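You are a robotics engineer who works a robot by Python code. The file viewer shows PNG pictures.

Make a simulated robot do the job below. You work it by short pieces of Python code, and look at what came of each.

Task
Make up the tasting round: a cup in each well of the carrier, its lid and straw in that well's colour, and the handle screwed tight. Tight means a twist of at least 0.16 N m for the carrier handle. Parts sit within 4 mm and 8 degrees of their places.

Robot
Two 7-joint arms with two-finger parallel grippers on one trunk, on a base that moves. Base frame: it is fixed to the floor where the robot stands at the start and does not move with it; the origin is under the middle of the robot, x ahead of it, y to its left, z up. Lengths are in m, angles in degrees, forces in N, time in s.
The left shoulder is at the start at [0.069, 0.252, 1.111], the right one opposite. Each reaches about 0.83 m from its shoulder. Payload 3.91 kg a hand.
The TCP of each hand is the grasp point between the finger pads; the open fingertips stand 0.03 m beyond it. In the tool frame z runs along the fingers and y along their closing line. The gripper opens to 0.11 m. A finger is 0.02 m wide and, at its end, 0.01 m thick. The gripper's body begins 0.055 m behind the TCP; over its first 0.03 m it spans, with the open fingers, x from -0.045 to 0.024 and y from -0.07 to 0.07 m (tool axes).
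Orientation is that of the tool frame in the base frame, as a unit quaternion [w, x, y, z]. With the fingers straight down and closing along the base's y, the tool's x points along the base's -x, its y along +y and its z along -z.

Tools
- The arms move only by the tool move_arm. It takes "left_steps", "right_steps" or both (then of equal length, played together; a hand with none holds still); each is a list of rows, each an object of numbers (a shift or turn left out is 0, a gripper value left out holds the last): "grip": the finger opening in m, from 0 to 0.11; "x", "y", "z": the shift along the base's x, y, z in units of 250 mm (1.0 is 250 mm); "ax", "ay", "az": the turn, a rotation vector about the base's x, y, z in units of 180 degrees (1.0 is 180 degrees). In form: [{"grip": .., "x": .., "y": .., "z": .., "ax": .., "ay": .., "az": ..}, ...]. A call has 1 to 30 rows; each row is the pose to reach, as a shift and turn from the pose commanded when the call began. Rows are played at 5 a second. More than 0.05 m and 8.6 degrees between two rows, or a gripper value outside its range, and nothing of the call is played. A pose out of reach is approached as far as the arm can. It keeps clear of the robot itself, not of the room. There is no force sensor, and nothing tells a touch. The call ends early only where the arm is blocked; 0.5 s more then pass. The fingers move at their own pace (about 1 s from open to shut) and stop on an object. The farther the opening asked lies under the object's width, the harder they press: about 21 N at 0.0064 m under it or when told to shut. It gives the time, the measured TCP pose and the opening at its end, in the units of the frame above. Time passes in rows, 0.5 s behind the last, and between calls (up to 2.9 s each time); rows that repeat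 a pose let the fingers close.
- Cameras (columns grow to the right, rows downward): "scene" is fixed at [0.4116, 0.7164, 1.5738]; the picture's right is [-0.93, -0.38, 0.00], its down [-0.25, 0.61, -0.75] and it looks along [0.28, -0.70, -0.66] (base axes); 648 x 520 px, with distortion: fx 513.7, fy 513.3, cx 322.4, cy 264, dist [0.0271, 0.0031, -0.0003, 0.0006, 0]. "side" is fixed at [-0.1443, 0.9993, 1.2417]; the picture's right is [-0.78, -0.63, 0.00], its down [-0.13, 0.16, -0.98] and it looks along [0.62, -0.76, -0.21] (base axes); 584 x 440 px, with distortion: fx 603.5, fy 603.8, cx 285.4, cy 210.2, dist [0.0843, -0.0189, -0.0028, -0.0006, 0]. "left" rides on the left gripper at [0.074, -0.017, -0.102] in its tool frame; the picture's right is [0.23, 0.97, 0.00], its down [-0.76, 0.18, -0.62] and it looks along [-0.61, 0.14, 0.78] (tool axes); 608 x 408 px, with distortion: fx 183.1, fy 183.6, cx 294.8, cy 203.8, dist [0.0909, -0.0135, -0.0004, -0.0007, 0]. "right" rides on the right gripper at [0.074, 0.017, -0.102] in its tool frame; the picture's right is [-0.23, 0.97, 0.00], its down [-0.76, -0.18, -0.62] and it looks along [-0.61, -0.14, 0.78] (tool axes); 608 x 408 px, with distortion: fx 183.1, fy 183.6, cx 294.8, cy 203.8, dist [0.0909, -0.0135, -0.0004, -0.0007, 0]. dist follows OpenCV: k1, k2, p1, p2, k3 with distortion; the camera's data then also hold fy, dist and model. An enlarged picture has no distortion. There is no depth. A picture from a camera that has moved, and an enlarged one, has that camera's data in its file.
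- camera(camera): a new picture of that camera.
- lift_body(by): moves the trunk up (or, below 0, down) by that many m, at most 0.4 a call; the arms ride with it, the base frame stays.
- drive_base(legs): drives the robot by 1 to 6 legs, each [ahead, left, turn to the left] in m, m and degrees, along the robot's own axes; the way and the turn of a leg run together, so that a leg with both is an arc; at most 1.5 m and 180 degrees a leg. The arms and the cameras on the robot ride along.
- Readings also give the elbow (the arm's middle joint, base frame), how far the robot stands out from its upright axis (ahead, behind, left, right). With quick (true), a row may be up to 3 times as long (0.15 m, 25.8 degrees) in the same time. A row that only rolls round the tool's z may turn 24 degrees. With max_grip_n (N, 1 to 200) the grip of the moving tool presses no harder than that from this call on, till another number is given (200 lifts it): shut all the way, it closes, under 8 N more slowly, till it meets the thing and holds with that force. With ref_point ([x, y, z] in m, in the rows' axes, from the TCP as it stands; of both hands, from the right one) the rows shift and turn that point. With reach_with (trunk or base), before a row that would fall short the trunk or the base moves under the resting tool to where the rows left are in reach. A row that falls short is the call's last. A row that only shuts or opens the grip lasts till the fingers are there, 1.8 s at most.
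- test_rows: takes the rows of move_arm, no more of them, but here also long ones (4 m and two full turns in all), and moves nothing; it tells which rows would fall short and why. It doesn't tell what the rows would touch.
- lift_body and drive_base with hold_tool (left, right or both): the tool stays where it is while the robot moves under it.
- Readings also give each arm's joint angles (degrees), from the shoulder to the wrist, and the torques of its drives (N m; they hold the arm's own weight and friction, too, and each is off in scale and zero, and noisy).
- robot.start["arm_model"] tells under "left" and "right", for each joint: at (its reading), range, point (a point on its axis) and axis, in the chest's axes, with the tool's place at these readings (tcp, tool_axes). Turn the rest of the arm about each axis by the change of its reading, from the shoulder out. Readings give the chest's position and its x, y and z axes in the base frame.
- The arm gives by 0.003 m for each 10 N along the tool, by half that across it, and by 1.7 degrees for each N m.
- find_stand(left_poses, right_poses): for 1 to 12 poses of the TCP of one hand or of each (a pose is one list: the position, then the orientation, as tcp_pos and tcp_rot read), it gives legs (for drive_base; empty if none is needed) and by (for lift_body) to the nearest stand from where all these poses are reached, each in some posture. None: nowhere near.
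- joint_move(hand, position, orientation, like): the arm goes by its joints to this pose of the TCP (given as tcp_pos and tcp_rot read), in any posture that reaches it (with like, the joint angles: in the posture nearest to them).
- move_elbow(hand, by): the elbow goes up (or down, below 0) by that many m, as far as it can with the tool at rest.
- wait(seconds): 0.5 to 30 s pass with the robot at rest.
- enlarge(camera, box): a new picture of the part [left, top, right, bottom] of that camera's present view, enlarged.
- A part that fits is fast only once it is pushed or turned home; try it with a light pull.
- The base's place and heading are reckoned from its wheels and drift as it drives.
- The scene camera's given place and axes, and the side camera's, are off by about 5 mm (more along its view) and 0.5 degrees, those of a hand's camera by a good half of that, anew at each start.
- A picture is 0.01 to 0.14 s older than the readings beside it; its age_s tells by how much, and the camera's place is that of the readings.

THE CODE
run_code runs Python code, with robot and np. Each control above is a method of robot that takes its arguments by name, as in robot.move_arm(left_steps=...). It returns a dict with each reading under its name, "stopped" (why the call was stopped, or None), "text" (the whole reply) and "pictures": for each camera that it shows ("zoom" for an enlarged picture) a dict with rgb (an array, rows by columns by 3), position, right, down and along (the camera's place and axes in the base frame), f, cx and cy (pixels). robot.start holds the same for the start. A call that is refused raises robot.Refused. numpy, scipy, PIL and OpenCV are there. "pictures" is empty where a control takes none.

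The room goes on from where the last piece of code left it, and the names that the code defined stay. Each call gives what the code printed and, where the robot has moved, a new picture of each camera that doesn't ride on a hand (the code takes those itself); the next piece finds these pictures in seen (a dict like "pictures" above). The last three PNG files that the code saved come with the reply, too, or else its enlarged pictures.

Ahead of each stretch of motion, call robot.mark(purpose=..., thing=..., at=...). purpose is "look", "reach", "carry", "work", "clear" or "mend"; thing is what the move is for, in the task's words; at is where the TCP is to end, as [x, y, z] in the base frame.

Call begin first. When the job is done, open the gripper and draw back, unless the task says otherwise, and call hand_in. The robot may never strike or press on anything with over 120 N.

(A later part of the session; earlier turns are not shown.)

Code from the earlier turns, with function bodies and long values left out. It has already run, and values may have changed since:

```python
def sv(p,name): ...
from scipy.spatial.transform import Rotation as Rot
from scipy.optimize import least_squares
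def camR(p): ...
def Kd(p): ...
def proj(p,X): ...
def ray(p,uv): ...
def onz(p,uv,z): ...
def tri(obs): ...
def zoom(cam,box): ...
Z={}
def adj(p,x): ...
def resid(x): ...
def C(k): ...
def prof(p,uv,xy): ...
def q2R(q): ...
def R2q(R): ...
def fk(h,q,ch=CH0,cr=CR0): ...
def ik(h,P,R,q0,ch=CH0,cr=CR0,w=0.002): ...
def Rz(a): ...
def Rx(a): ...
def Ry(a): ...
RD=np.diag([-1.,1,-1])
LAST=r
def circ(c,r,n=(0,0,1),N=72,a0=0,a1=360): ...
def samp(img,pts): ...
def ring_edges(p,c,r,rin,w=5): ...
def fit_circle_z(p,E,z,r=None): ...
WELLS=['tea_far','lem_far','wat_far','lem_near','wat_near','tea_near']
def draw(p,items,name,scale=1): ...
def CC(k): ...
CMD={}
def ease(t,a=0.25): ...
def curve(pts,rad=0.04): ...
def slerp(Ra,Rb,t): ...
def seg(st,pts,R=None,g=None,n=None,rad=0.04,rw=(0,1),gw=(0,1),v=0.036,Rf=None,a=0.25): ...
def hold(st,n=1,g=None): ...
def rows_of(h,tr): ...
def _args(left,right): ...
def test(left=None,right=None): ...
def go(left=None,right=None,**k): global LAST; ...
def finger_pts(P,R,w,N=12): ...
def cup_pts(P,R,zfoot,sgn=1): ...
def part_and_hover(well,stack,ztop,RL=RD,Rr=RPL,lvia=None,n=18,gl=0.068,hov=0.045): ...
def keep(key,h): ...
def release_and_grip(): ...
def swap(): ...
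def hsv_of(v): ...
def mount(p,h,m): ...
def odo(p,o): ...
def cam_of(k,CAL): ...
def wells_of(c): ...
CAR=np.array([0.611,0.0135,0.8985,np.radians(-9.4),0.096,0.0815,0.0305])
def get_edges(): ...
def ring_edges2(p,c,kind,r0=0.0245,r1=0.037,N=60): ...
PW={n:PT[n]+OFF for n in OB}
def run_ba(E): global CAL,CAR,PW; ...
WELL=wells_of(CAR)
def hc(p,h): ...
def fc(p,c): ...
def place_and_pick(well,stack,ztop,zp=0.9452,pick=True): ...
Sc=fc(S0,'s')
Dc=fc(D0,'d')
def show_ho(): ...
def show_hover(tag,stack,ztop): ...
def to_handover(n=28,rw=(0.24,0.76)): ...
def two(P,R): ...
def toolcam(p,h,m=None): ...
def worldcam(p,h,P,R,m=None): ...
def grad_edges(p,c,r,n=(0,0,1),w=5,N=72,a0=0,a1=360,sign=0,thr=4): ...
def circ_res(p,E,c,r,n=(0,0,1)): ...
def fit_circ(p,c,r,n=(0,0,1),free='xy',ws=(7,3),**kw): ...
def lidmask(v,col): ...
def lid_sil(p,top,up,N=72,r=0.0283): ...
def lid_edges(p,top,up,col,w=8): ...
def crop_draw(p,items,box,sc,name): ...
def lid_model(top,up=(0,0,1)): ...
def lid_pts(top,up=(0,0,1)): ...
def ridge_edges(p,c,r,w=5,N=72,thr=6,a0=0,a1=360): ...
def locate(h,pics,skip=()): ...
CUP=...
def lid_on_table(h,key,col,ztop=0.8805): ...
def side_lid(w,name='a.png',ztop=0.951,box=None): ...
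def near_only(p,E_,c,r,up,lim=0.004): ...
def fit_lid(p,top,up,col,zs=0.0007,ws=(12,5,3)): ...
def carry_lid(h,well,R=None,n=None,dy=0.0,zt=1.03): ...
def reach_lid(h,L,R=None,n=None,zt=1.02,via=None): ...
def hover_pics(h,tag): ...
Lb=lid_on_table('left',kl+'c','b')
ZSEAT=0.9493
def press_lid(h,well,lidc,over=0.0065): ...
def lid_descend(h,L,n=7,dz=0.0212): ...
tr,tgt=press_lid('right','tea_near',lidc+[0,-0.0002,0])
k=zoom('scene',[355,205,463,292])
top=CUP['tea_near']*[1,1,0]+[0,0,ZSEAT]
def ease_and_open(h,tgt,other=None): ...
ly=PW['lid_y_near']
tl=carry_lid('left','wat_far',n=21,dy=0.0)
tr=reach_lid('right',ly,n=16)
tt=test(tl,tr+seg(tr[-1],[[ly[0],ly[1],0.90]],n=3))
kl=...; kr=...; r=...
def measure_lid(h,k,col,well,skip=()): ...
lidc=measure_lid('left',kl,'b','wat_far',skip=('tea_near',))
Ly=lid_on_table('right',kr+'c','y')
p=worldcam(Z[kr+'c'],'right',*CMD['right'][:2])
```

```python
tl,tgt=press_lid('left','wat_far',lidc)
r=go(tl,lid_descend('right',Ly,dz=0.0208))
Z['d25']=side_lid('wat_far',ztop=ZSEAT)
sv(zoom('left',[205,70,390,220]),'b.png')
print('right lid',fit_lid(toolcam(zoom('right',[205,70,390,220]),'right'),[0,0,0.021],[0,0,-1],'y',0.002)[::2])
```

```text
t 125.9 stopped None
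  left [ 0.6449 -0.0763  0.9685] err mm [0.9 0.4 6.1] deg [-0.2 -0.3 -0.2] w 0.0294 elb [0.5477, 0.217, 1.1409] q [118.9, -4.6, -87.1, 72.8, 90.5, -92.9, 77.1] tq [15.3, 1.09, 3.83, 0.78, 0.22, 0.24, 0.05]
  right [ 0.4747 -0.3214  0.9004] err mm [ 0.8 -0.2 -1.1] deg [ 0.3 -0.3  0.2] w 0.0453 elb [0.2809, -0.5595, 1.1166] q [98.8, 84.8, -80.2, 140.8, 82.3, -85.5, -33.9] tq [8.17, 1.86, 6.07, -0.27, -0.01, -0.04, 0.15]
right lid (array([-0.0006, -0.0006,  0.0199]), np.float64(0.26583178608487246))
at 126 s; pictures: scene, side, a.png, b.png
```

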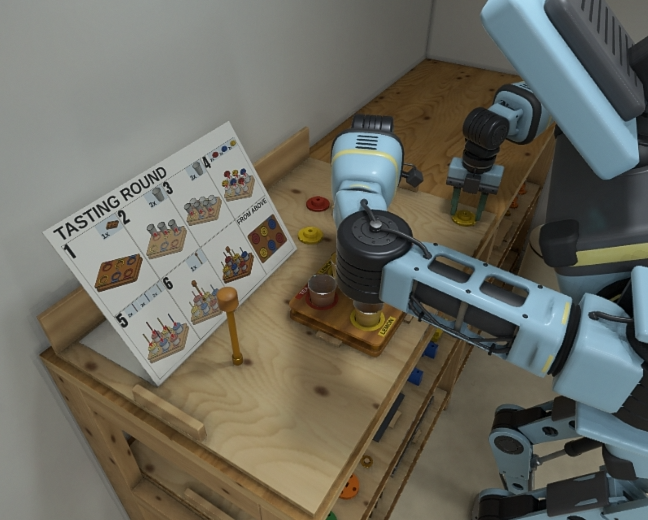

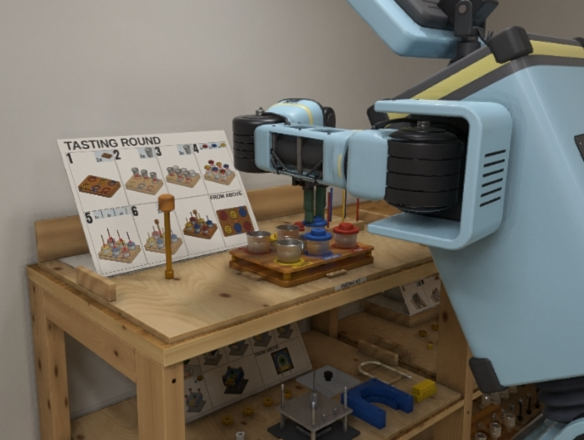

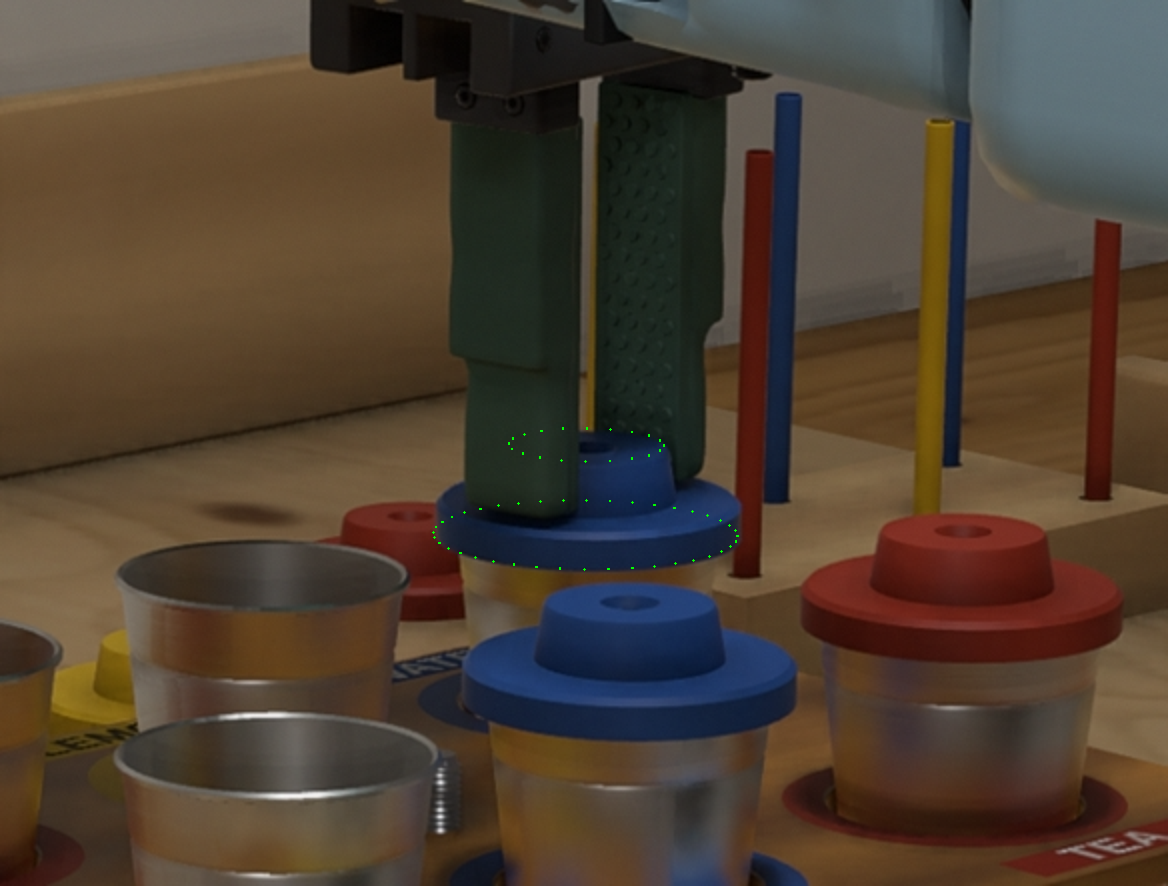

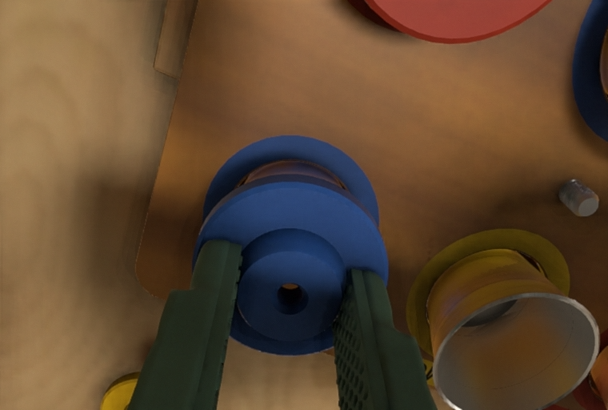

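```python
CH=np.array(LAST['chest position']); CR=np.array(LAST['chest axes']).T; print(CH)
hb,_=tri([(fc(Z['s_han'],'s'),(248,350)),(fc(Z['d_han'],'d'),(266,396))]); ht,_=tri([(fc(Z['s_han'],'s'),(203,58)),(fc(Z['d_han'],'d'),(252,30))]); print(hb,ht)
def clearance(h,P,R,q0,cam,targets):
    q,e=ik(h,np.array(P),R,q0,CH,CR); p,r,pts=fk(h,q,CH,CR)
    segs=[(pts[1],pts[3],0.06),(pts[3],pts[5],0.07),(pts[5],p-R[:,2]*0.06,0.06)]; out=[]
    for T in targets:
        o=np.array(cam['position']); line=o+np.outer(np.linspace(0,1,60),T-o)
        out.append(min(np.min(np.linalg.norm(line[:,None]-(a+np.outer(np.linspace(0,1,20),b-a))[None],axis=2))-rad for a,b,rad in segs))
    return q.round(0),round(e,1),pts[3],np.round(out,3)
T=[CUP[w]+[0,0,0.02] for w in WELLS]
for P in[(0.757,0.252,1.095),(0.73,0.30,1.095),(0.70,0.35,1.08)]:
    print(P,clearance('left',P,Rz(85)@RD,[125,45,-80,90,95,-100,130],Sc,T),clearance('left',P,Rz(85)@RD,[125,45,-80,90,95,-100,130],Dc,T)[3])
```

```text
[0.2003 0.0204 1.1401]
[0.7619 0.2482 0.8642] [0.7564 0.2526 1.033 ]
(0.757, 0.252, 1.095) (array([ 129.,   31.,  -82.,   69.,   95., -106.,  125.]), np.float64(0.0), array([0.5117, 0.4168, 1.1958]), array([-0.047, -0.014,  0.015, -0.021,  0.01 ,  0.039])) [0.061 0.044 0.029 0.062 0.044 0.027]
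(0.73, 0.3, 1.095) (array([ 129.,   40.,  -81.,   78.,   96., -107.,  125.]), np.float64(0.0), array([0.4855, 0.4628, 1.1901]), array([-0.031,  0.001,  0.029, -0.005,  0.024,  0.052])) [0.05  0.035 0.022 0.053 0.038 0.024]
(0.7, 0.35, 1.08) (array([ 128.,   50.,  -82.,   86.,   96., -106.,  123.]), np.float64(0.0), array([0.45  , 0.5072, 1.1801]), array([-0.014,  0.017,  0.044,  0.01 ,  0.038,  0.065])) [0.037 0.025 0.014 0.042 0.03  0.018]
at 126 s; pictures: none, as the robot has not moved
```

```python
r=ease_and_open('left',tgt,'right'); assert 0.026<r['right_width']<0.034
robot.mark(purpose='carry',thing='yellow lid',at=[float(CUP['lem_near'][0]),float(CUP['lem_near'][1]),0.97])
PL=CMD['left'][0]
tl=seg(CMD['left'],[[PL[0],PL[1],1.04],[0.65,0.22,1.085],[0.69,0.38,1.085]],Rz(85)@RD,g=0.06,n=20,rad=[0.04,0.08],rw=(0.25,1.0),gw=(0.3,0.8))
tr=carry_lid('right','lem_near',n=23)
r=go(tl,tr)
kr=hover_pics('right','26')
lidc=measure_lid('right',kr,'y','lem_near')
c=proj(Sc,lidc)[0]; k=zoom('scene',[c[0]-54,c[1]-35,c[0]+54,c[1]+52]); p=fc(k,'s')
print('scene',fit_lid(p,lidc,[0,0,1],'y',0.0001,ws=(5,3))[::2])
draw(p,[(proj(p,lid_pts(lidc)),'white'),(proj(p,circ(CUP['lem_near'],0.0258,N=40)),'lime')],'b.png',1)
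```

```text
t 127.0 stopped None
  left [ 0.6455 -0.076   0.9692] err mm [ 1.5  0.7 -0.2] deg [-0.2 -0.2 -0.2] w 0.0466 elb [0.5508, 0.2181, 1.1428] q [118.9, -4.4, -87.0, 73.0, 90.5, -93.0, 77.1] tq [20.03, 0.74, 8.12, 0.23, 0.29, 0.12, 0.07]
  right [ 0.4741 -0.3206  0.9018] err mm [0.2 0.6 0.3] deg [ 0.3 -0.3  0.2] w 0.0295 elb [0.2809, -0.5595, 1.1166] q [98.9, 84.7, -80.1, 140.8, 82.3, -85.6, -33.8] tq [8.04, 2.21, 6.45, -0.35, -0.12, 0.09, 0.19]
t 131.9 stopped None
  left [0.6909 0.381  1.0841] err mm [ 0.9  1.  -0.9] deg [-0.2  0.1 -0.1] w 0.0604 elb [0.4302, 0.524, 1.1843] q [131.4, 53.7, -85.6, 86.9, 97.9, -106.0, 119.3] tq [18.57, -1.29, 8.38, 0.1, 0.26, 0.16, 0.04]
  right [0.577  0.1006 0.994 ] err mm [ 0.1  1.8 -1. ] deg [ 0. -0.  0.] w 0.0295 elb [0.5528, -0.204, 1.1511] q [120.0, 0.8, -83.6, 91.4, 92.8, -96.4, 0.9] tq [18.14, -0.85, 8.41, -1.2, -0.15, 0.08, 0.17]
locate right n [49, 12, 28, 24, 51, 17, 30, 26] pose-cmd [ 0.47 -0.79 -0.58] [0.06 0.   0.91] med 0.78
in hand [-0.0004  0.0005  0.0203] 0.21
lid [0.5769 0.0985 0.9741] cup-lid [  0.    0.4 -37.3]
scene (array([0.5772, 0.0989, 0.9741]), np.float64(0.3781604700830018))
at 132 s; pictures: scene, side, a.png, b.png
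```

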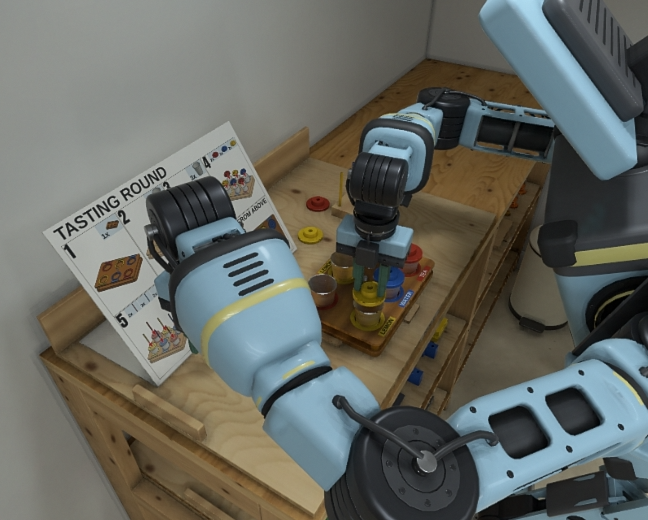

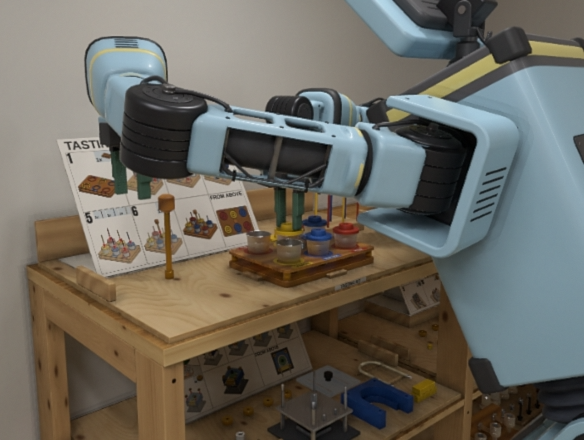

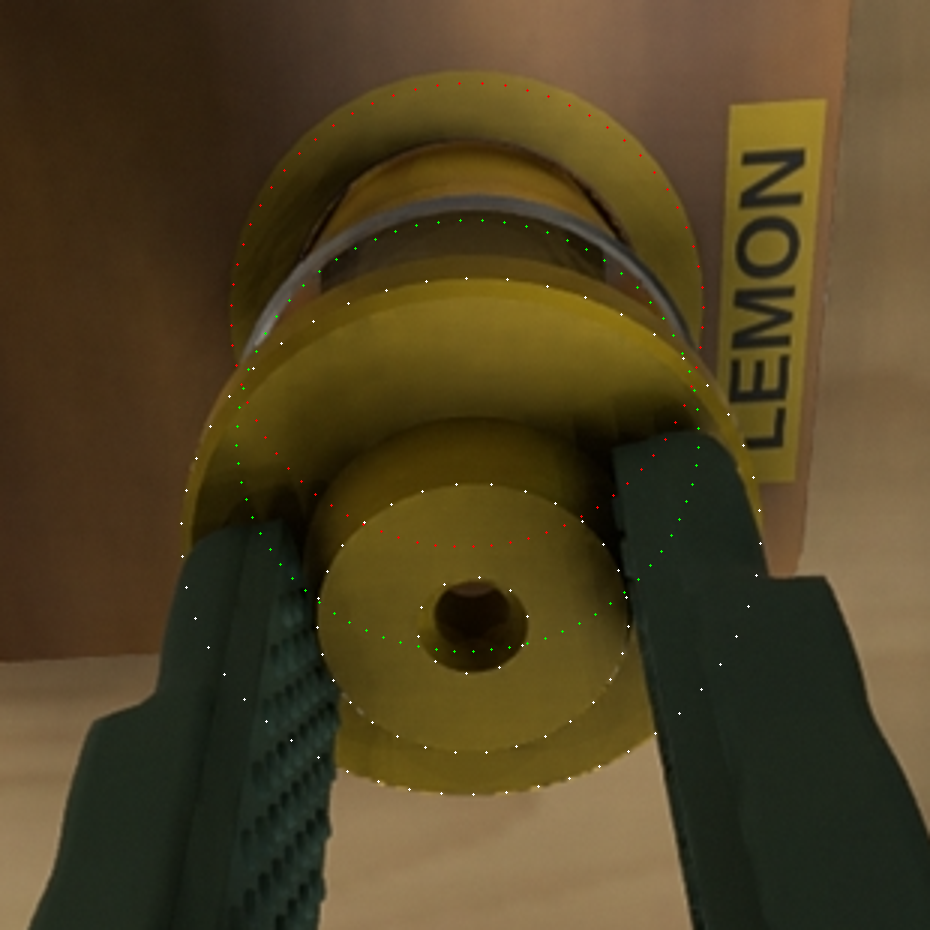

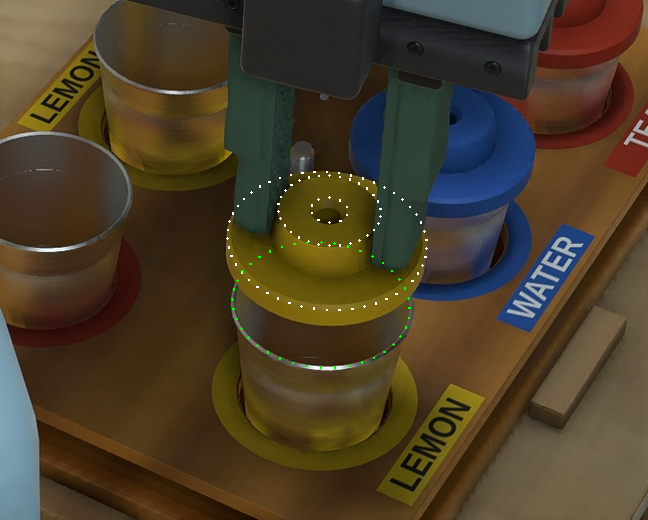

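```python
LIDDED={'wat_near','tea_near','wat_far'}
def locate(h,pics,skip=(),rims=True):
    P0=0.5*(CMD[h][0]+np.array(LAST[h+'_tcp_pos'])); R0_=q2R(LAST[h+'_tcp_rot']); P,R=P0,R0_
    for it in range(3):
        E_=[(p,WELL[w],CAR[6],ring_edges2(worldcam(p,h,P,R),WELL[w],w[:3],N=90),w) for p in pics for w in WELLS if w not in skip]
        if rims and it: E_+=[(pics[0],CUP[w],0.0258,ridge_edges(worldcam(pics[0],h,P,R),CUP[w],0.0258,4,N=90),w+'R') for w in WELLS if w not in LIDDED]
        E_=[e for e in E_ if len(e[3])>=6]
        def pose(x): return P0+x[:3],Rot.from_rotvec(x[3:]).as_matrix()@R0_
        def parts(x): return [circ_res(worldcam(p,h,*pose(x)),e,c,r) for p,c,r,e,_ in E_]
        def f(x): return np.concatenate([q/0.6 for q in parts(x)]+[x[:3]/0.002]+[x[3:]/np.radians(0.3)]*8)
        s=least_squares(f,np.r_[P-P0,0,0,0],loss='cauchy',x_scale=0.001); P,R=pose(s.x)
    print('locate',h,[(e[4],len(q),round(float(np.median(abs(q))),2)) for e,q in zip(E_,parts(s.x))],'pose-cmd',((P-CMD[h][0])*1000).round(2),np.degrees(Rot.from_matrix(R@CMD[h][1].T).as_rotvec()).round(2))
    return P,R
lidc=measure_lid('right',kr,'y','lem_near',skip=LIDDED)
P,R=locate('right',[Z[kr+'z'],Z[kr]],LIDDED)
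p=worldcam(Z[kr+'z'],'right',P,R); draw(p,[(proj(p,circ(CUP[w],0.0258)),'lime') for w in WELLS]+[(proj(p,circ(WELL[w],0.0308)),'red') for w in WELLS],'b.png',2)
```

```text
locate right [('tea_far', 50, 0.13), ('lem_far', 13, 0.1), ('lem_near', 28, 0.19), ('tea_far', 50, 0.21), ('lem_far', 15, 0.19), ('lem_near', 31, 0.18), ('tea_farR', 80, 0.49), ('lem_farR', 26, 0.44), ('lem_nearR', 35, 0.48)] pose-cmd [1.04 0.6  0.65] [0.   0.36 0.03]
in hand [-0.0004  0.0005  0.0203] 0.21
lid [0.5773 0.0999 0.9754] cup-lid [ -0.4  -1.  -38.5]
locate right [('tea_far', 50, 0.13), ('lem_far', 13, 0.1), ('lem_near', 28, 0.19), ('tea_far', 50, 0.21), ('lem_far', 15, 0.19), ('lem_near', 31, 0.18), ('tea_farR', 80, 0.49), ('lem_farR', 26, 0.44), ('lem_nearR', 35, 0.48)] pose-cmd [1.04 0.6  0.65] [0.   0.36 0.03]
at 132 s; pictures: a.png, b.png
```

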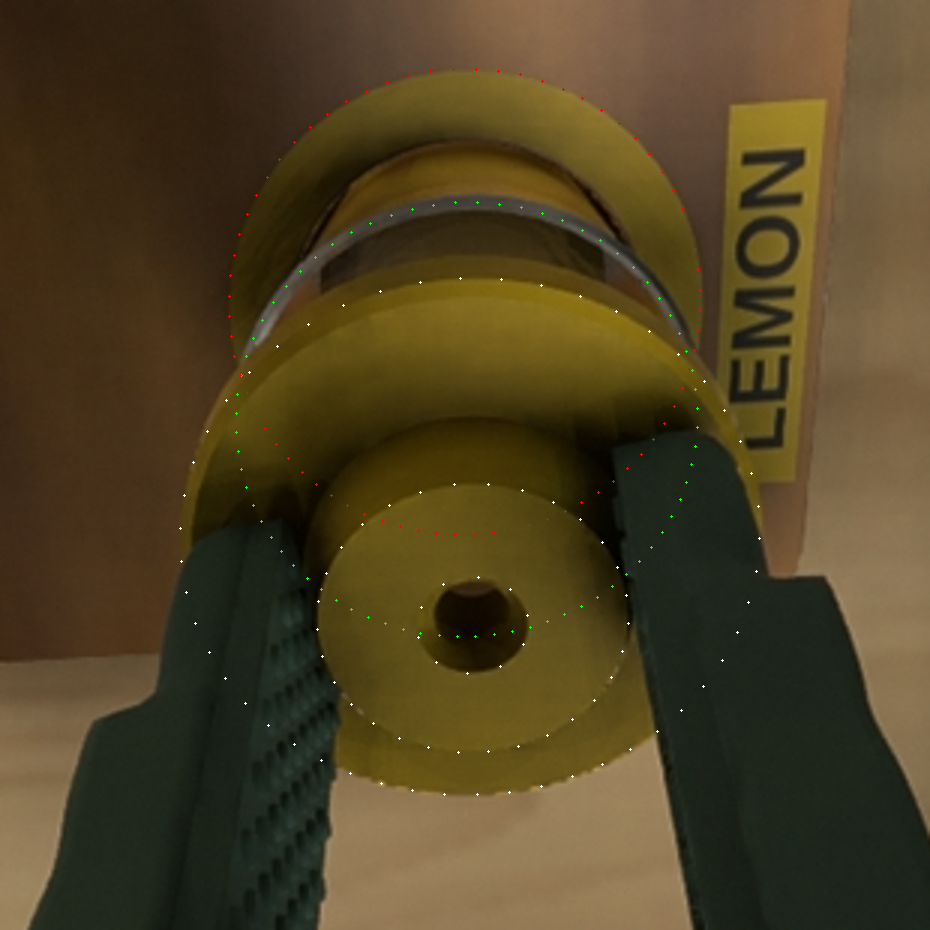

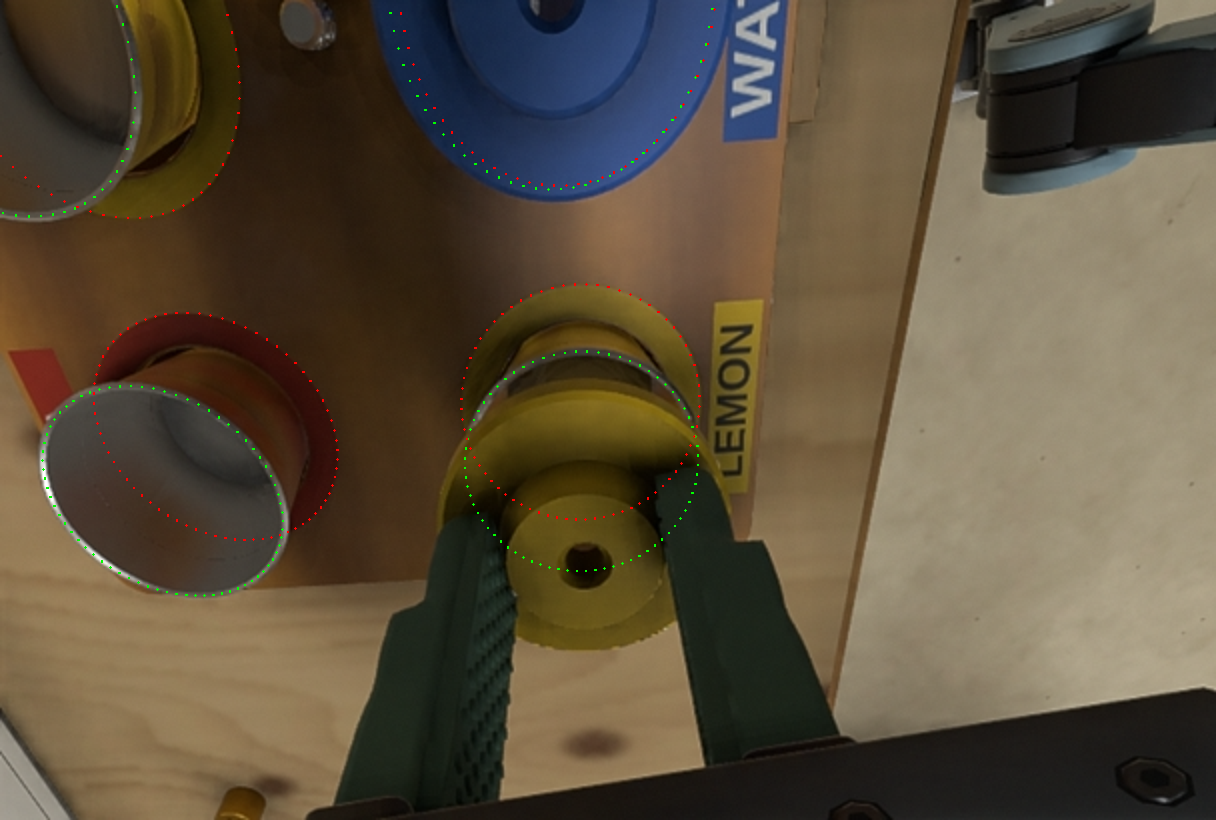

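```python
tr,tgt=press_lid('right','lem_near',lidc)
r=go(None,tr)
Z['d27']=side_lid('lem_near',ztop=ZSEAT)
```

```text
t 134.1 stopped None
  right [0.575  0.0983 0.9696] err mm [-1.5  0.5  7.2] deg [ 0.2 -0.2  0.2] w 0.0295 elb [0.554, -0.2093, 1.1339] q [117.4, 1.3, -85.3, 92.3, 90.1, -94.5, 1.0] tq [13.05, -1.56, 3.06, -1.46, -0.16, 0.26, 0.21]
at 134 s; pictures: scene, side, a.png
```

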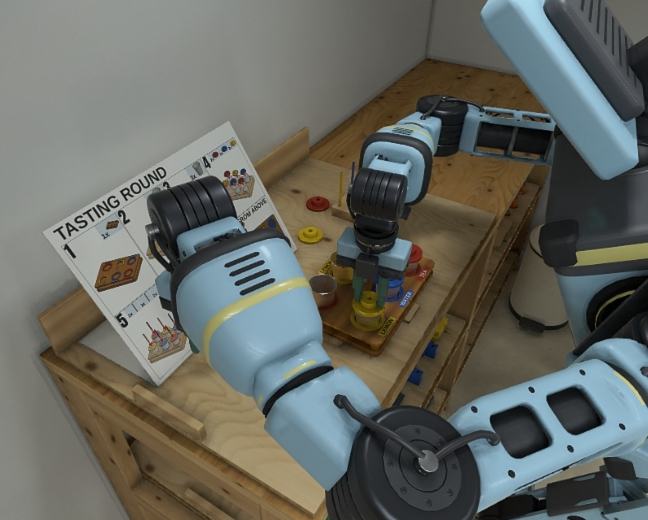

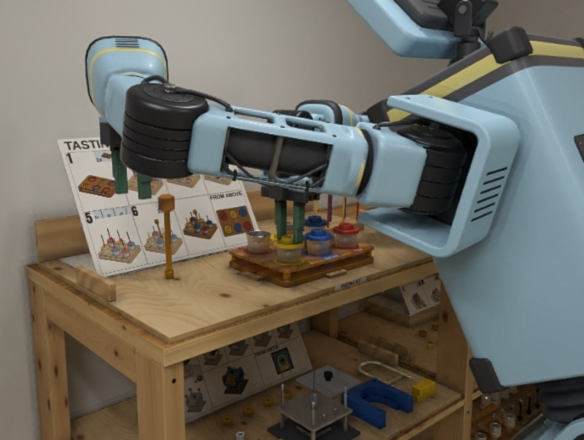

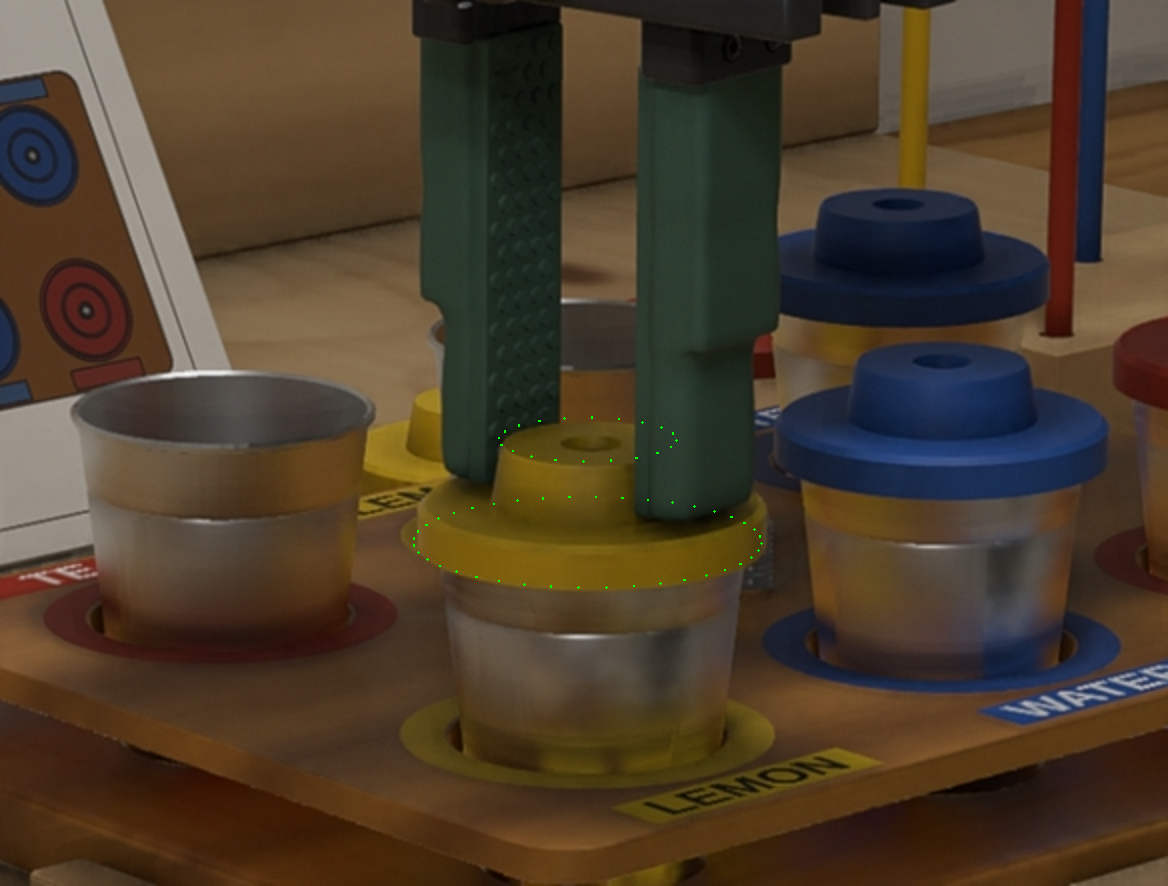

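```python
r=ease_and_open('right',tgt); LIDDED.add('lem_near')
ly=PW['lid_y_far']+[0.0005,-0.0005,0]
robot.mark(purpose='reach',thing='yellow lid',at=[float(ly[0]),float(ly[1]),0.902])
tr=reach_lid('right',ly,R=Rz(20)@RD,n=18)
tt=test(None,tr+seg(tr[-1],[[ly[0],ly[1],0.90]],n=3)); assert 'every row' in tt['text']
r=go(None,tr)
kr=hover_pics('right','28')
Ly=lid_on_table('right',kr+'c','y',0.8813); print(Ly)
p=worldcam(Z[kr+'z'],'right',*CMD['right'][:2]); draw(p,[(proj(p,lid_pts(Ly)),'white')],'a.png',1)
sv(zoom('scene',[255,130,405,270]),'b.png')
```

```text
t 135.2 stopped None
  right [0.5765 0.0977 0.9704] err mm [ 0.  -0.1  1. ] deg [ 0.1 -0.1  0.2] w 0.046 elb [0.554, -0.2093, 1.1339] q [117.5, 1.3, -85.2, 92.4, 90.2, -94.7, 1.1] tq [18.61, -1.36, 7.82, -1.26, 0.0, -0.08, 0.19]
every row is in reach
t 139.3 stopped None
  right [ 0.7819 -0.1225  0.9411] err mm [-0.1 -0.1  0.6] deg [0.1 0.1 0.4] w 0.0495 elb [0.545, -0.3158, 1.1242] q [114.1, 19.8, -85.3, 64.2, 86.1, -92.3, 24.0] tq [22.87, -0.71, 7.36, -0.17, -0.1, 0.0, 0.12]
lid in tool [-0.0003 -0.0007  0.059 ] 106 0.16
[ 0.7824 -0.1229  0.8815]
at 139 s; pictures: scene, side, a.png, b.png
```

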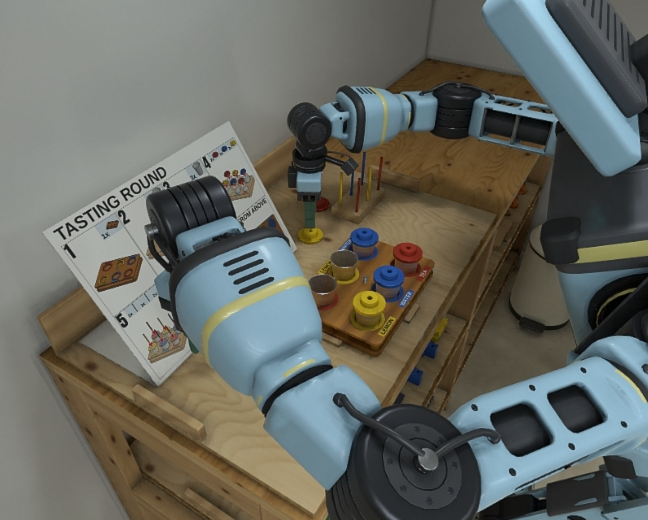

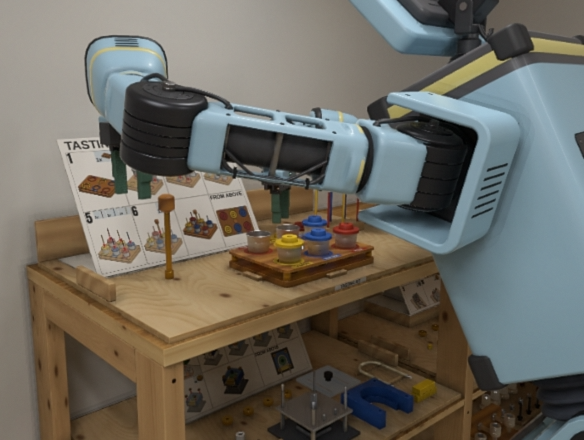

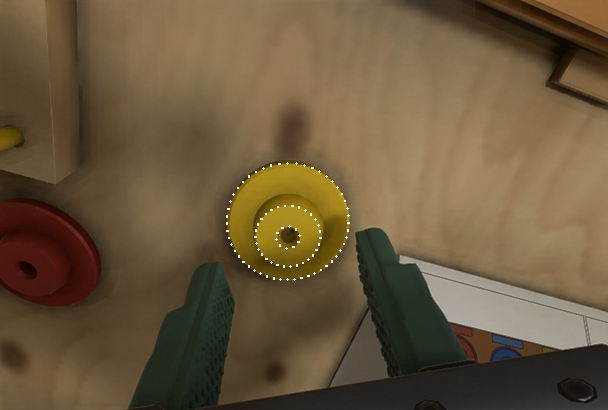

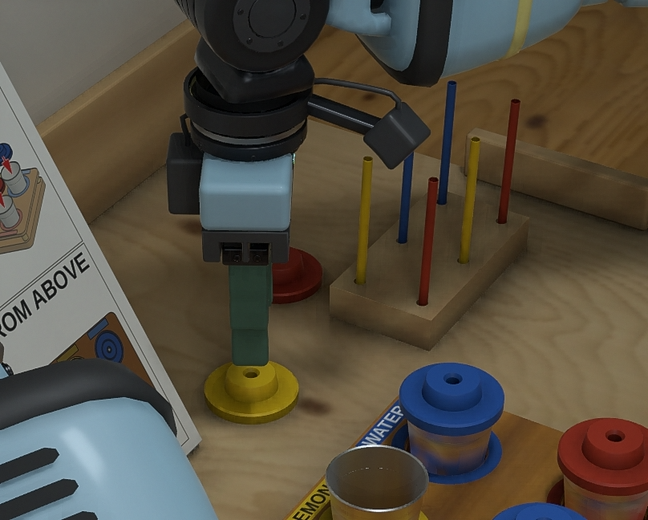

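```python
tr=lid_descend('right',Ly,dz=0.0208,n=6); tr+=hold(tr[-1],1,g=0.0)
r=go(None,tr); assert 0.026<r['right_width']<0.034
robot.mark(purpose='carry',thing='yellow lid',at=[float(CUP['lem_far'][0]),float(CUP['lem_far'][1]),0.97])
r=go(None,carry_lid('right','lem_far',n=16))
kr=hover_pics('right','29')
lidc=measure_lid('right',kr,'y','lem_far',skip=LIDDED)
def scene_check(lidc,col,well):
    c=proj(Sc,lidc)[0]; k=zoom('scene',[c[0]-54,c[1]-35,c[0]+54,c[1]+52]); p=fc(k,'s')
    print('scene',fit_lid(p,lidc,[0,0,1],col,0.0001,ws=(5,3))[::2])
    draw(p,[(proj(p,lid_pts(lidc)),'white'),(proj(p,circ(CUP[well],0.0258,N=40)),'lime')],'b.png',1)
scene_check(lidc,'y','lem_far')
```

```text
t 141.4 stopped None
  right [ 0.7833 -0.1233  0.9014] err mm [ 0.9 -0.4 -0.9] deg [0.1 0.1 0.3] w 0.0298 elb [0.5435, -0.3168, 1.1047] q [112.5, 19.8, -88.3, 63.7, 86.1, -88.1, 23.7] tq [22.34, -0.7, 7.12, -0.76, -0.1, 0.1, 0.2]
t 145.1 stopped None
  right [0.6569 0.0029 0.9949] err mm [-0.7  0.5 -0.1] deg [-0.1 -0.   0.3] w 0.0298 elb [0.5515, -0.2851, 1.148] q [120.5, 14.2, -84.3, 88.8, 92.8, -96.6, 54.8] tq [19.83, -0.38, 7.98, -1.19, -0.1, 0.08, 0.15]
locate right [('tea_far', 46, 0.09), ('lem_far', 55, 0.17), ('tea_far', 44, 0.06), ('lem_far', 50, 0.16), ('tea_farR', 73, 0.23), ('lem_farR', 33, 0.56)] pose-cmd [ 0.62 -0.79  0.01] [-0.02  0.16  0.32]
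in hand [0.0002 0.0005 0.0215] 0.26
lid [0.6578 0.002  0.9735] cup-lid [ -0.2   0.4 -36.7]
scene (array([0.6574, 0.002 , 0.9736]), np.float64(0.4209367079573021))
at 145 s; pictures: scene, side, a.png, b.png
```

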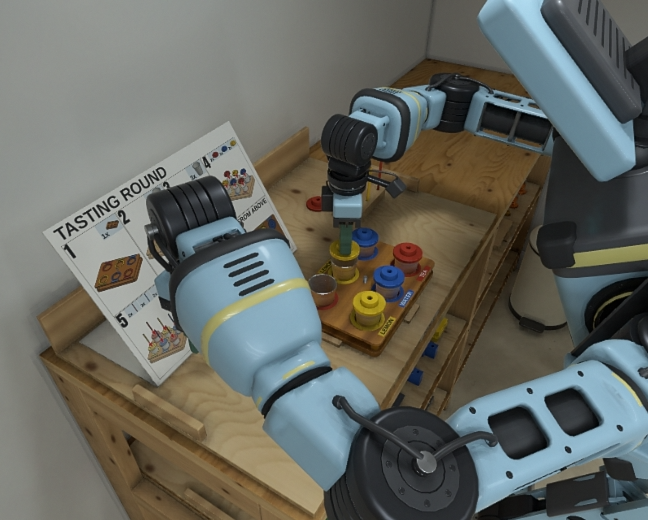

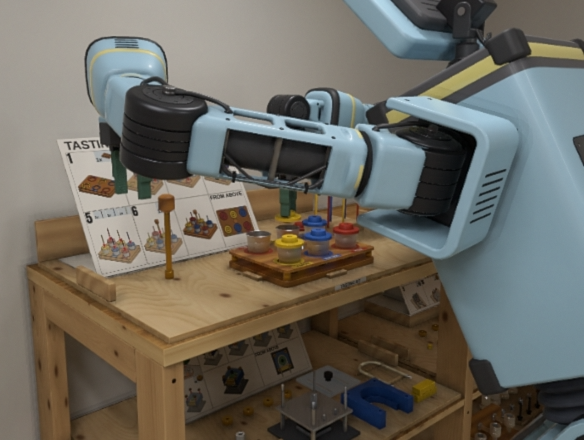

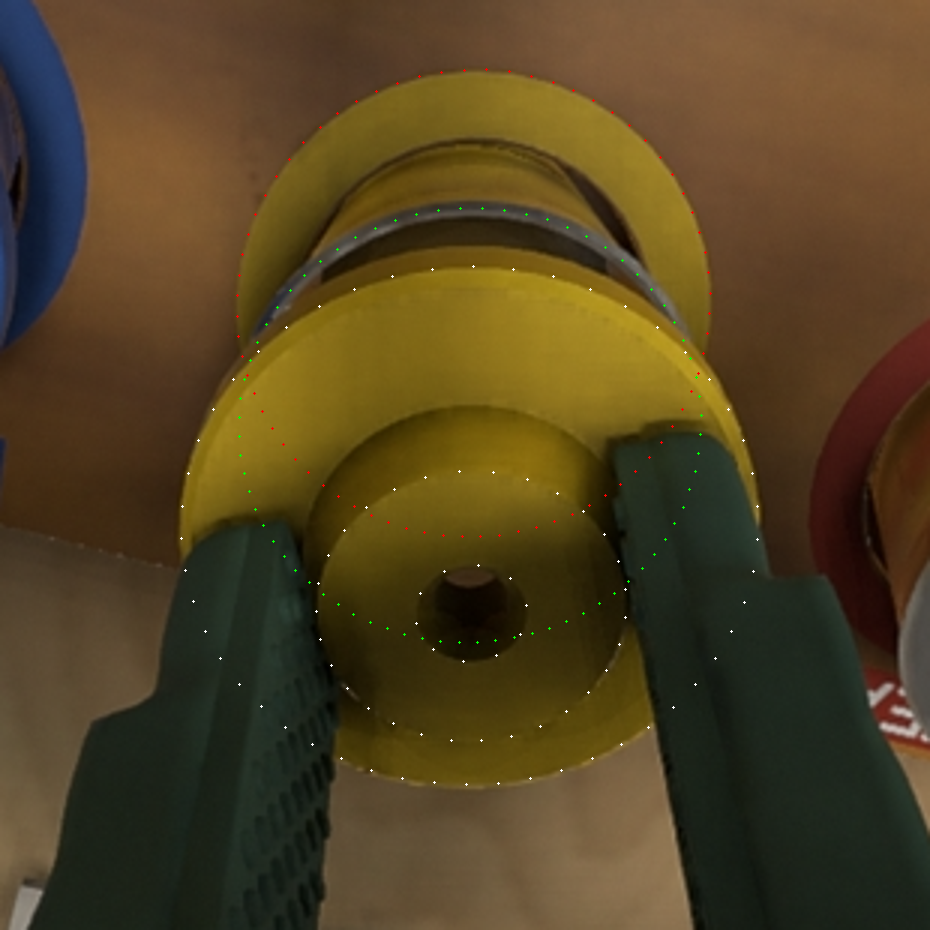

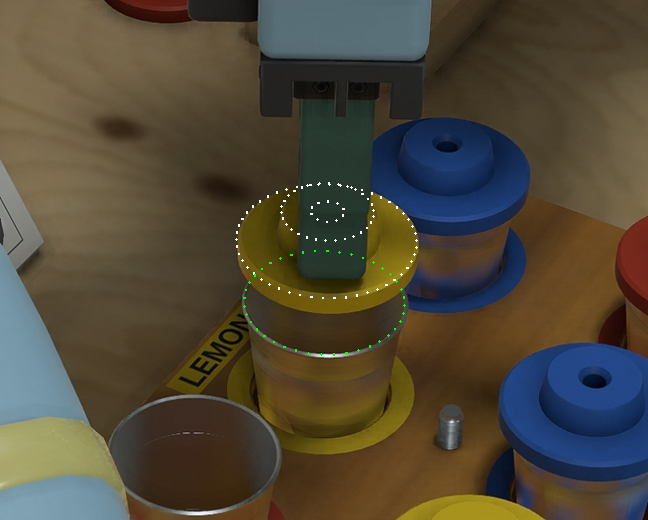

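```python
tr,tgt=press_lid('right','lem_far',lidc)
r=go(None,tr)
Z['d30']=side_lid('lem_far',ztop=ZSEAT)
scene_check(CUP['lem_far']*[1,1,0]+[0,0,ZSEAT],'y','lem_far')
```

```text
t 147.3 stopped None
  right [0.6579 0.004  0.9705] err mm [0.5 1.2 6.2] deg [ 0.1 -0.3  0.1] w 0.0298 elb [0.5489, -0.2854, 1.1332] q [118.1, 14.4, -85.3, 89.4, 90.3, -94.7, 54.9] tq [13.8, -1.51, 3.56, -1.15, -0.07, 0.21, 0.17]
scene (array([0.6575, 0.0025, 0.9494]), np.float64(0.29644738098931533))
at 147 s; pictures: scene, side, a.png, b.png
```

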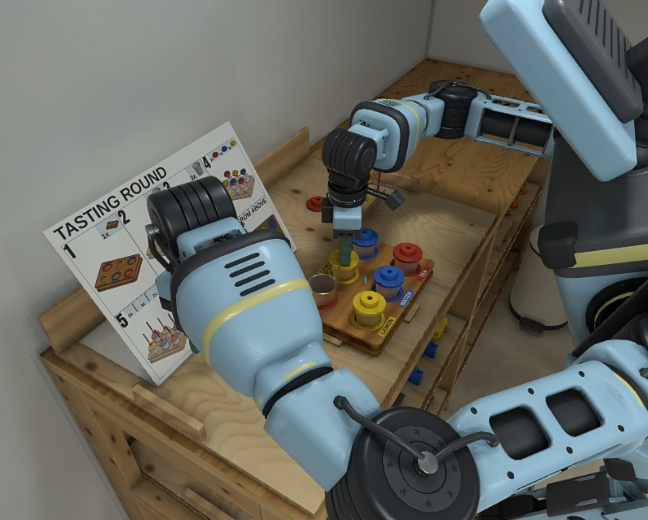

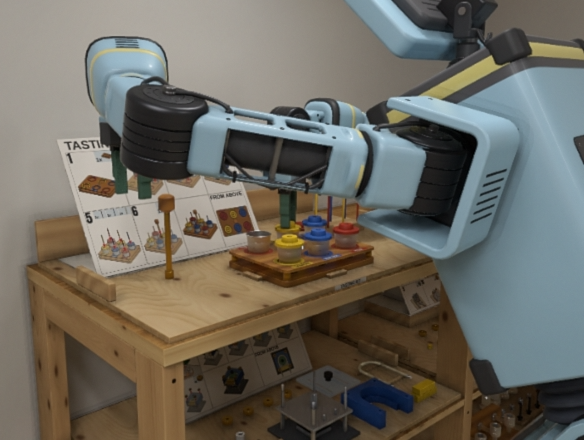

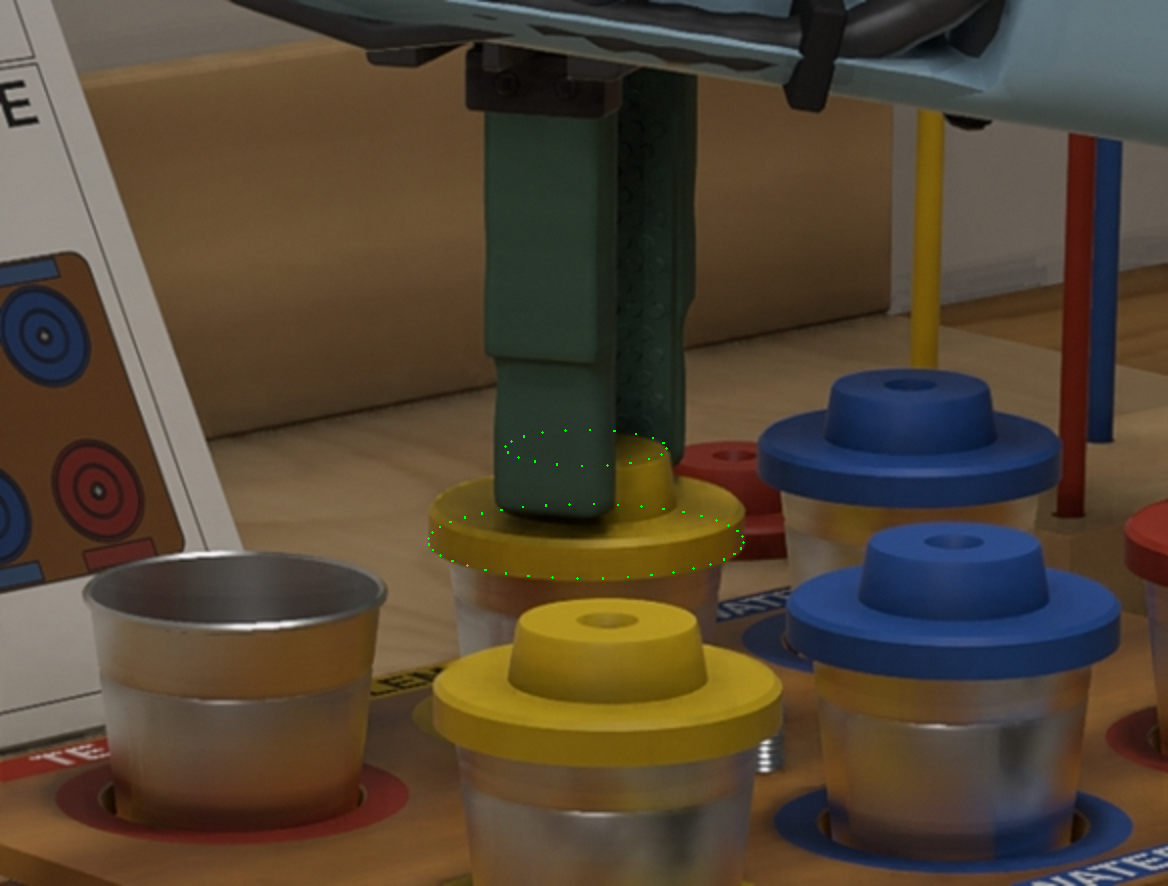

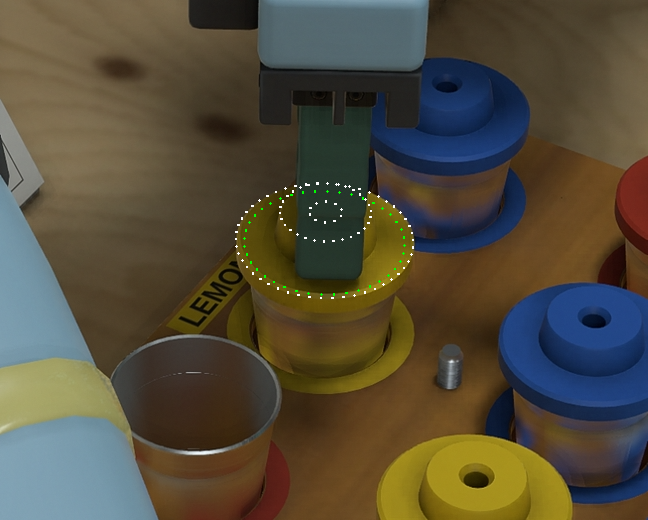

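```python
r=ease_and_open('right',tgt); LIDDED.add('lem_far')
lr=PW['lid_r_far']+[0.0007,-0.0007,0]
robot.mark(purpose='reach',thing='red lid',at=[float(lr[0]),float(lr[1]),0.902])
tr=reach_lid('right',lr,R=Rz(-18)@RD,n=18,zt=1.04)
tt=test(None,tr+seg(tr[-1],[[lr[0],lr[1],0.90]],n=3)); assert 'every row' in tt['text']
r=go(None,tr)
kr=hover_pics('right','31')
Lr=lid_on_table('right',kr+'c','r',0.8813); print(Lr)
p=worldcam(Z[kr],'right',*CMD['right'][:2]); draw(p,[(proj(p,lid_pts(Lr)),'white')],'a.png',1)
sv(zoom('scene',[270,110,410,240]),'b.png')
P,R,_=CMD['right']
for n in ['st_y1','st_b1','st_b2','st_r1','st_y2']: print(n,R.T@(PW[n]-[Lr[0],Lr[1],0.902]))
```

```text
t 148.4 stopped None
  right [0.6585 0.0026 0.9713] err mm [ 1.1 -0.2  0. ] deg [0.1 0.  0.4] w 0.0456 elb [0.5489, -0.2852, 1.1338] q [118.1, 14.6, -85.2, 89.4, 90.5, -94.9, 54.7] tq [20.37, -1.36, 8.13, -1.6, -0.02, 0.0, 0.1]
every row is in reach
t 152.5 stopped None
  right [ 0.8156 -0.2452  0.9401] err mm [ 1.1 -0.6 -0.4] deg [-0.1  0.   0.3] w 0.0496 elb [0.528, -0.3581, 1.1215] q [115.4, 27.8, -85.4, 55.2, 86.4, -92.0, 45.3] tq [22.9, -1.36, 6.54, -0.73, -0.07, 0.06, 0.13]
lid in tool [0.0003 0.0009 0.059 ] 104 0.16
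[ 0.8144 -0.2437  0.8815]
st_y1 [ 0.0682 -0.0039 -0.0766]
st_b1 [ 0.0603 -0.0578 -0.0766]
st_b2 [ 0.0512 -0.1118 -0.0764]
st_r1 [ 0.1123 -0.0105 -0.0765]
st_y2 [ 0.1044 -0.0641 -0.0767]
at 152 s; pictures: scene, side, a.png, b.png
```

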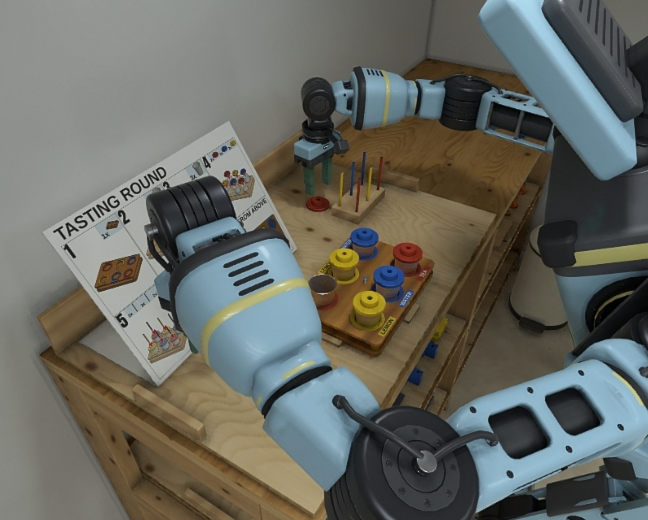

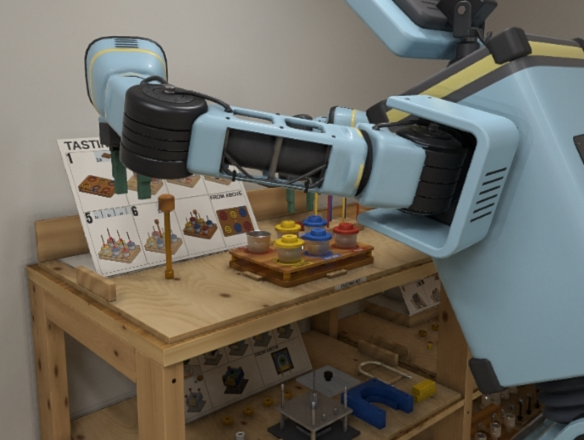

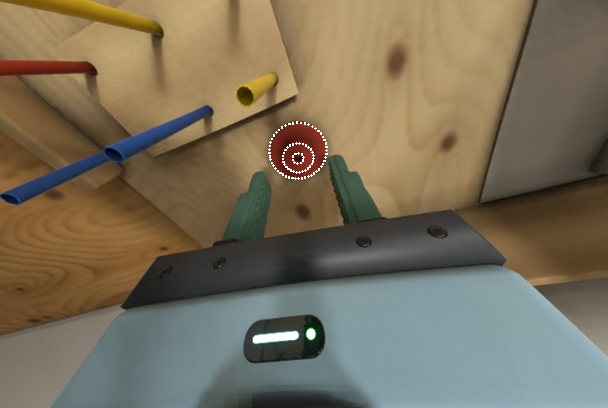

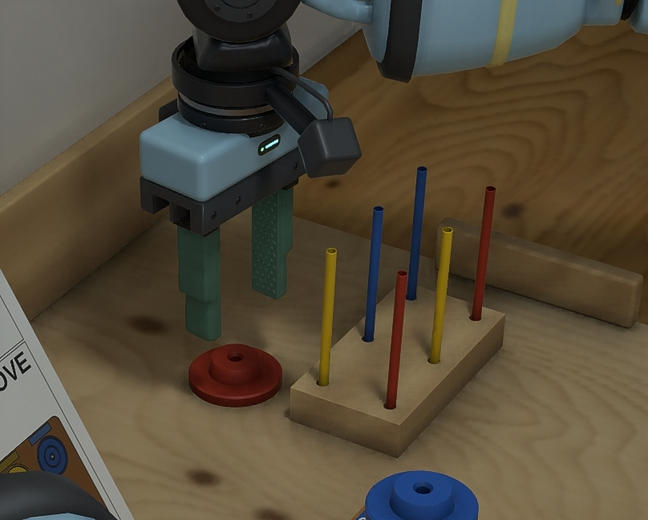

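```python
P,R,_=CMD['right']; k=fc(zoom('scene',[270,110,410,240]),'s')
for x,y in[(0.074,0.017),(0.083,0.034),(0.09,0.02)]:
    q=P+R@[x,y,0]; zz=prof(k,(318,177),q); print(x,y,zz,'camera underside at the grip',zz[1]-0.038)
    assert zz[1]-0.038>0.975
tr=lid_descend('right',Lr,dz=0.0208,n=6); tr+=hold(tr[-1],1,g=0.0)
r=go(None,tr); assert 0.026<r['right_width']<0.034
sv(zoom('scene',[270,110,410,240]),'c.png')
robot.mark(purpose='carry',thing='red lid',at=[float(CUP['tea_far'][0]),float(CUP['tea_far'][1]),0.97])
w=CUP['tea_far']; P=CMD['right'][0]
tr=seg(CMD['right'],[[P[0],P[1],1.045],[w[0],w[1],1.04],[w[0],w[1],0.995]],Rz(20)@RD,n=21,rad=[0.045,0.04],rw=(0.35,0.9))
r=go(None,tr)
kr=hover_pics('right','32')
lidc=measure_lid('right',kr,'r','tea_far',skip=LIDDED)
scene_check(lidc,'r','tea_far')
```

```text
0.074 0.017 [0.0004 1.0348] camera underside at the grip 0.9967999999999999
0.083 0.034 [-0.003   1.0453] camera underside at the grip 1.0072999999999999
0.09 0.02 [0.0111 1.0415] camera underside at the grip 1.0035
t 154.4 stopped None
  right [ 0.8139 -0.2437  0.9019] err mm [-0.5 -0.  -0.4] deg [-0.1  0.   0.3] w 0.03 elb [0.5273, -0.3602, 1.1051] q [112.7, 27.4, -87.6, 54.6, 86.4, -87.9, 45.2] tq [22.99, -0.96, 6.42, -1.11, -0.03, -0.03, 0.18]
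t 159.0 stopped None
  right [0.6702 0.0843 0.9952] err mm [0.  0.2 0.2] deg [0.1 0.1 0.1] w 0.0299 elb [0.553, -0.1979, 1.1531] q [120.1, -0.5, -84.5, 71.9, 91.2, -96.1, 52.6] tq [20.64, -1.29, 7.66, -1.2, -0.13, 0.09, 0.2]
locate right [('tea_far', 55, 0.17), ('tea_far', 50, 0.16), ('tea_farR', 34, 0.38)] pose-cmd [ 1.52 -1.95 -0.39] [0.23 0.48 0.15]
in hand [-0.0003  0.0005  0.0215] 0.21
lid [0.6717 0.0828 0.9731] cup-lid [ -1.5   1.3 -36.3]
scene (array([0.6712, 0.0826, 0.9731]), np.float64(0.25718370652451994))
at 159 s; pictures: scene, side, c.png, a.png, b.png
```

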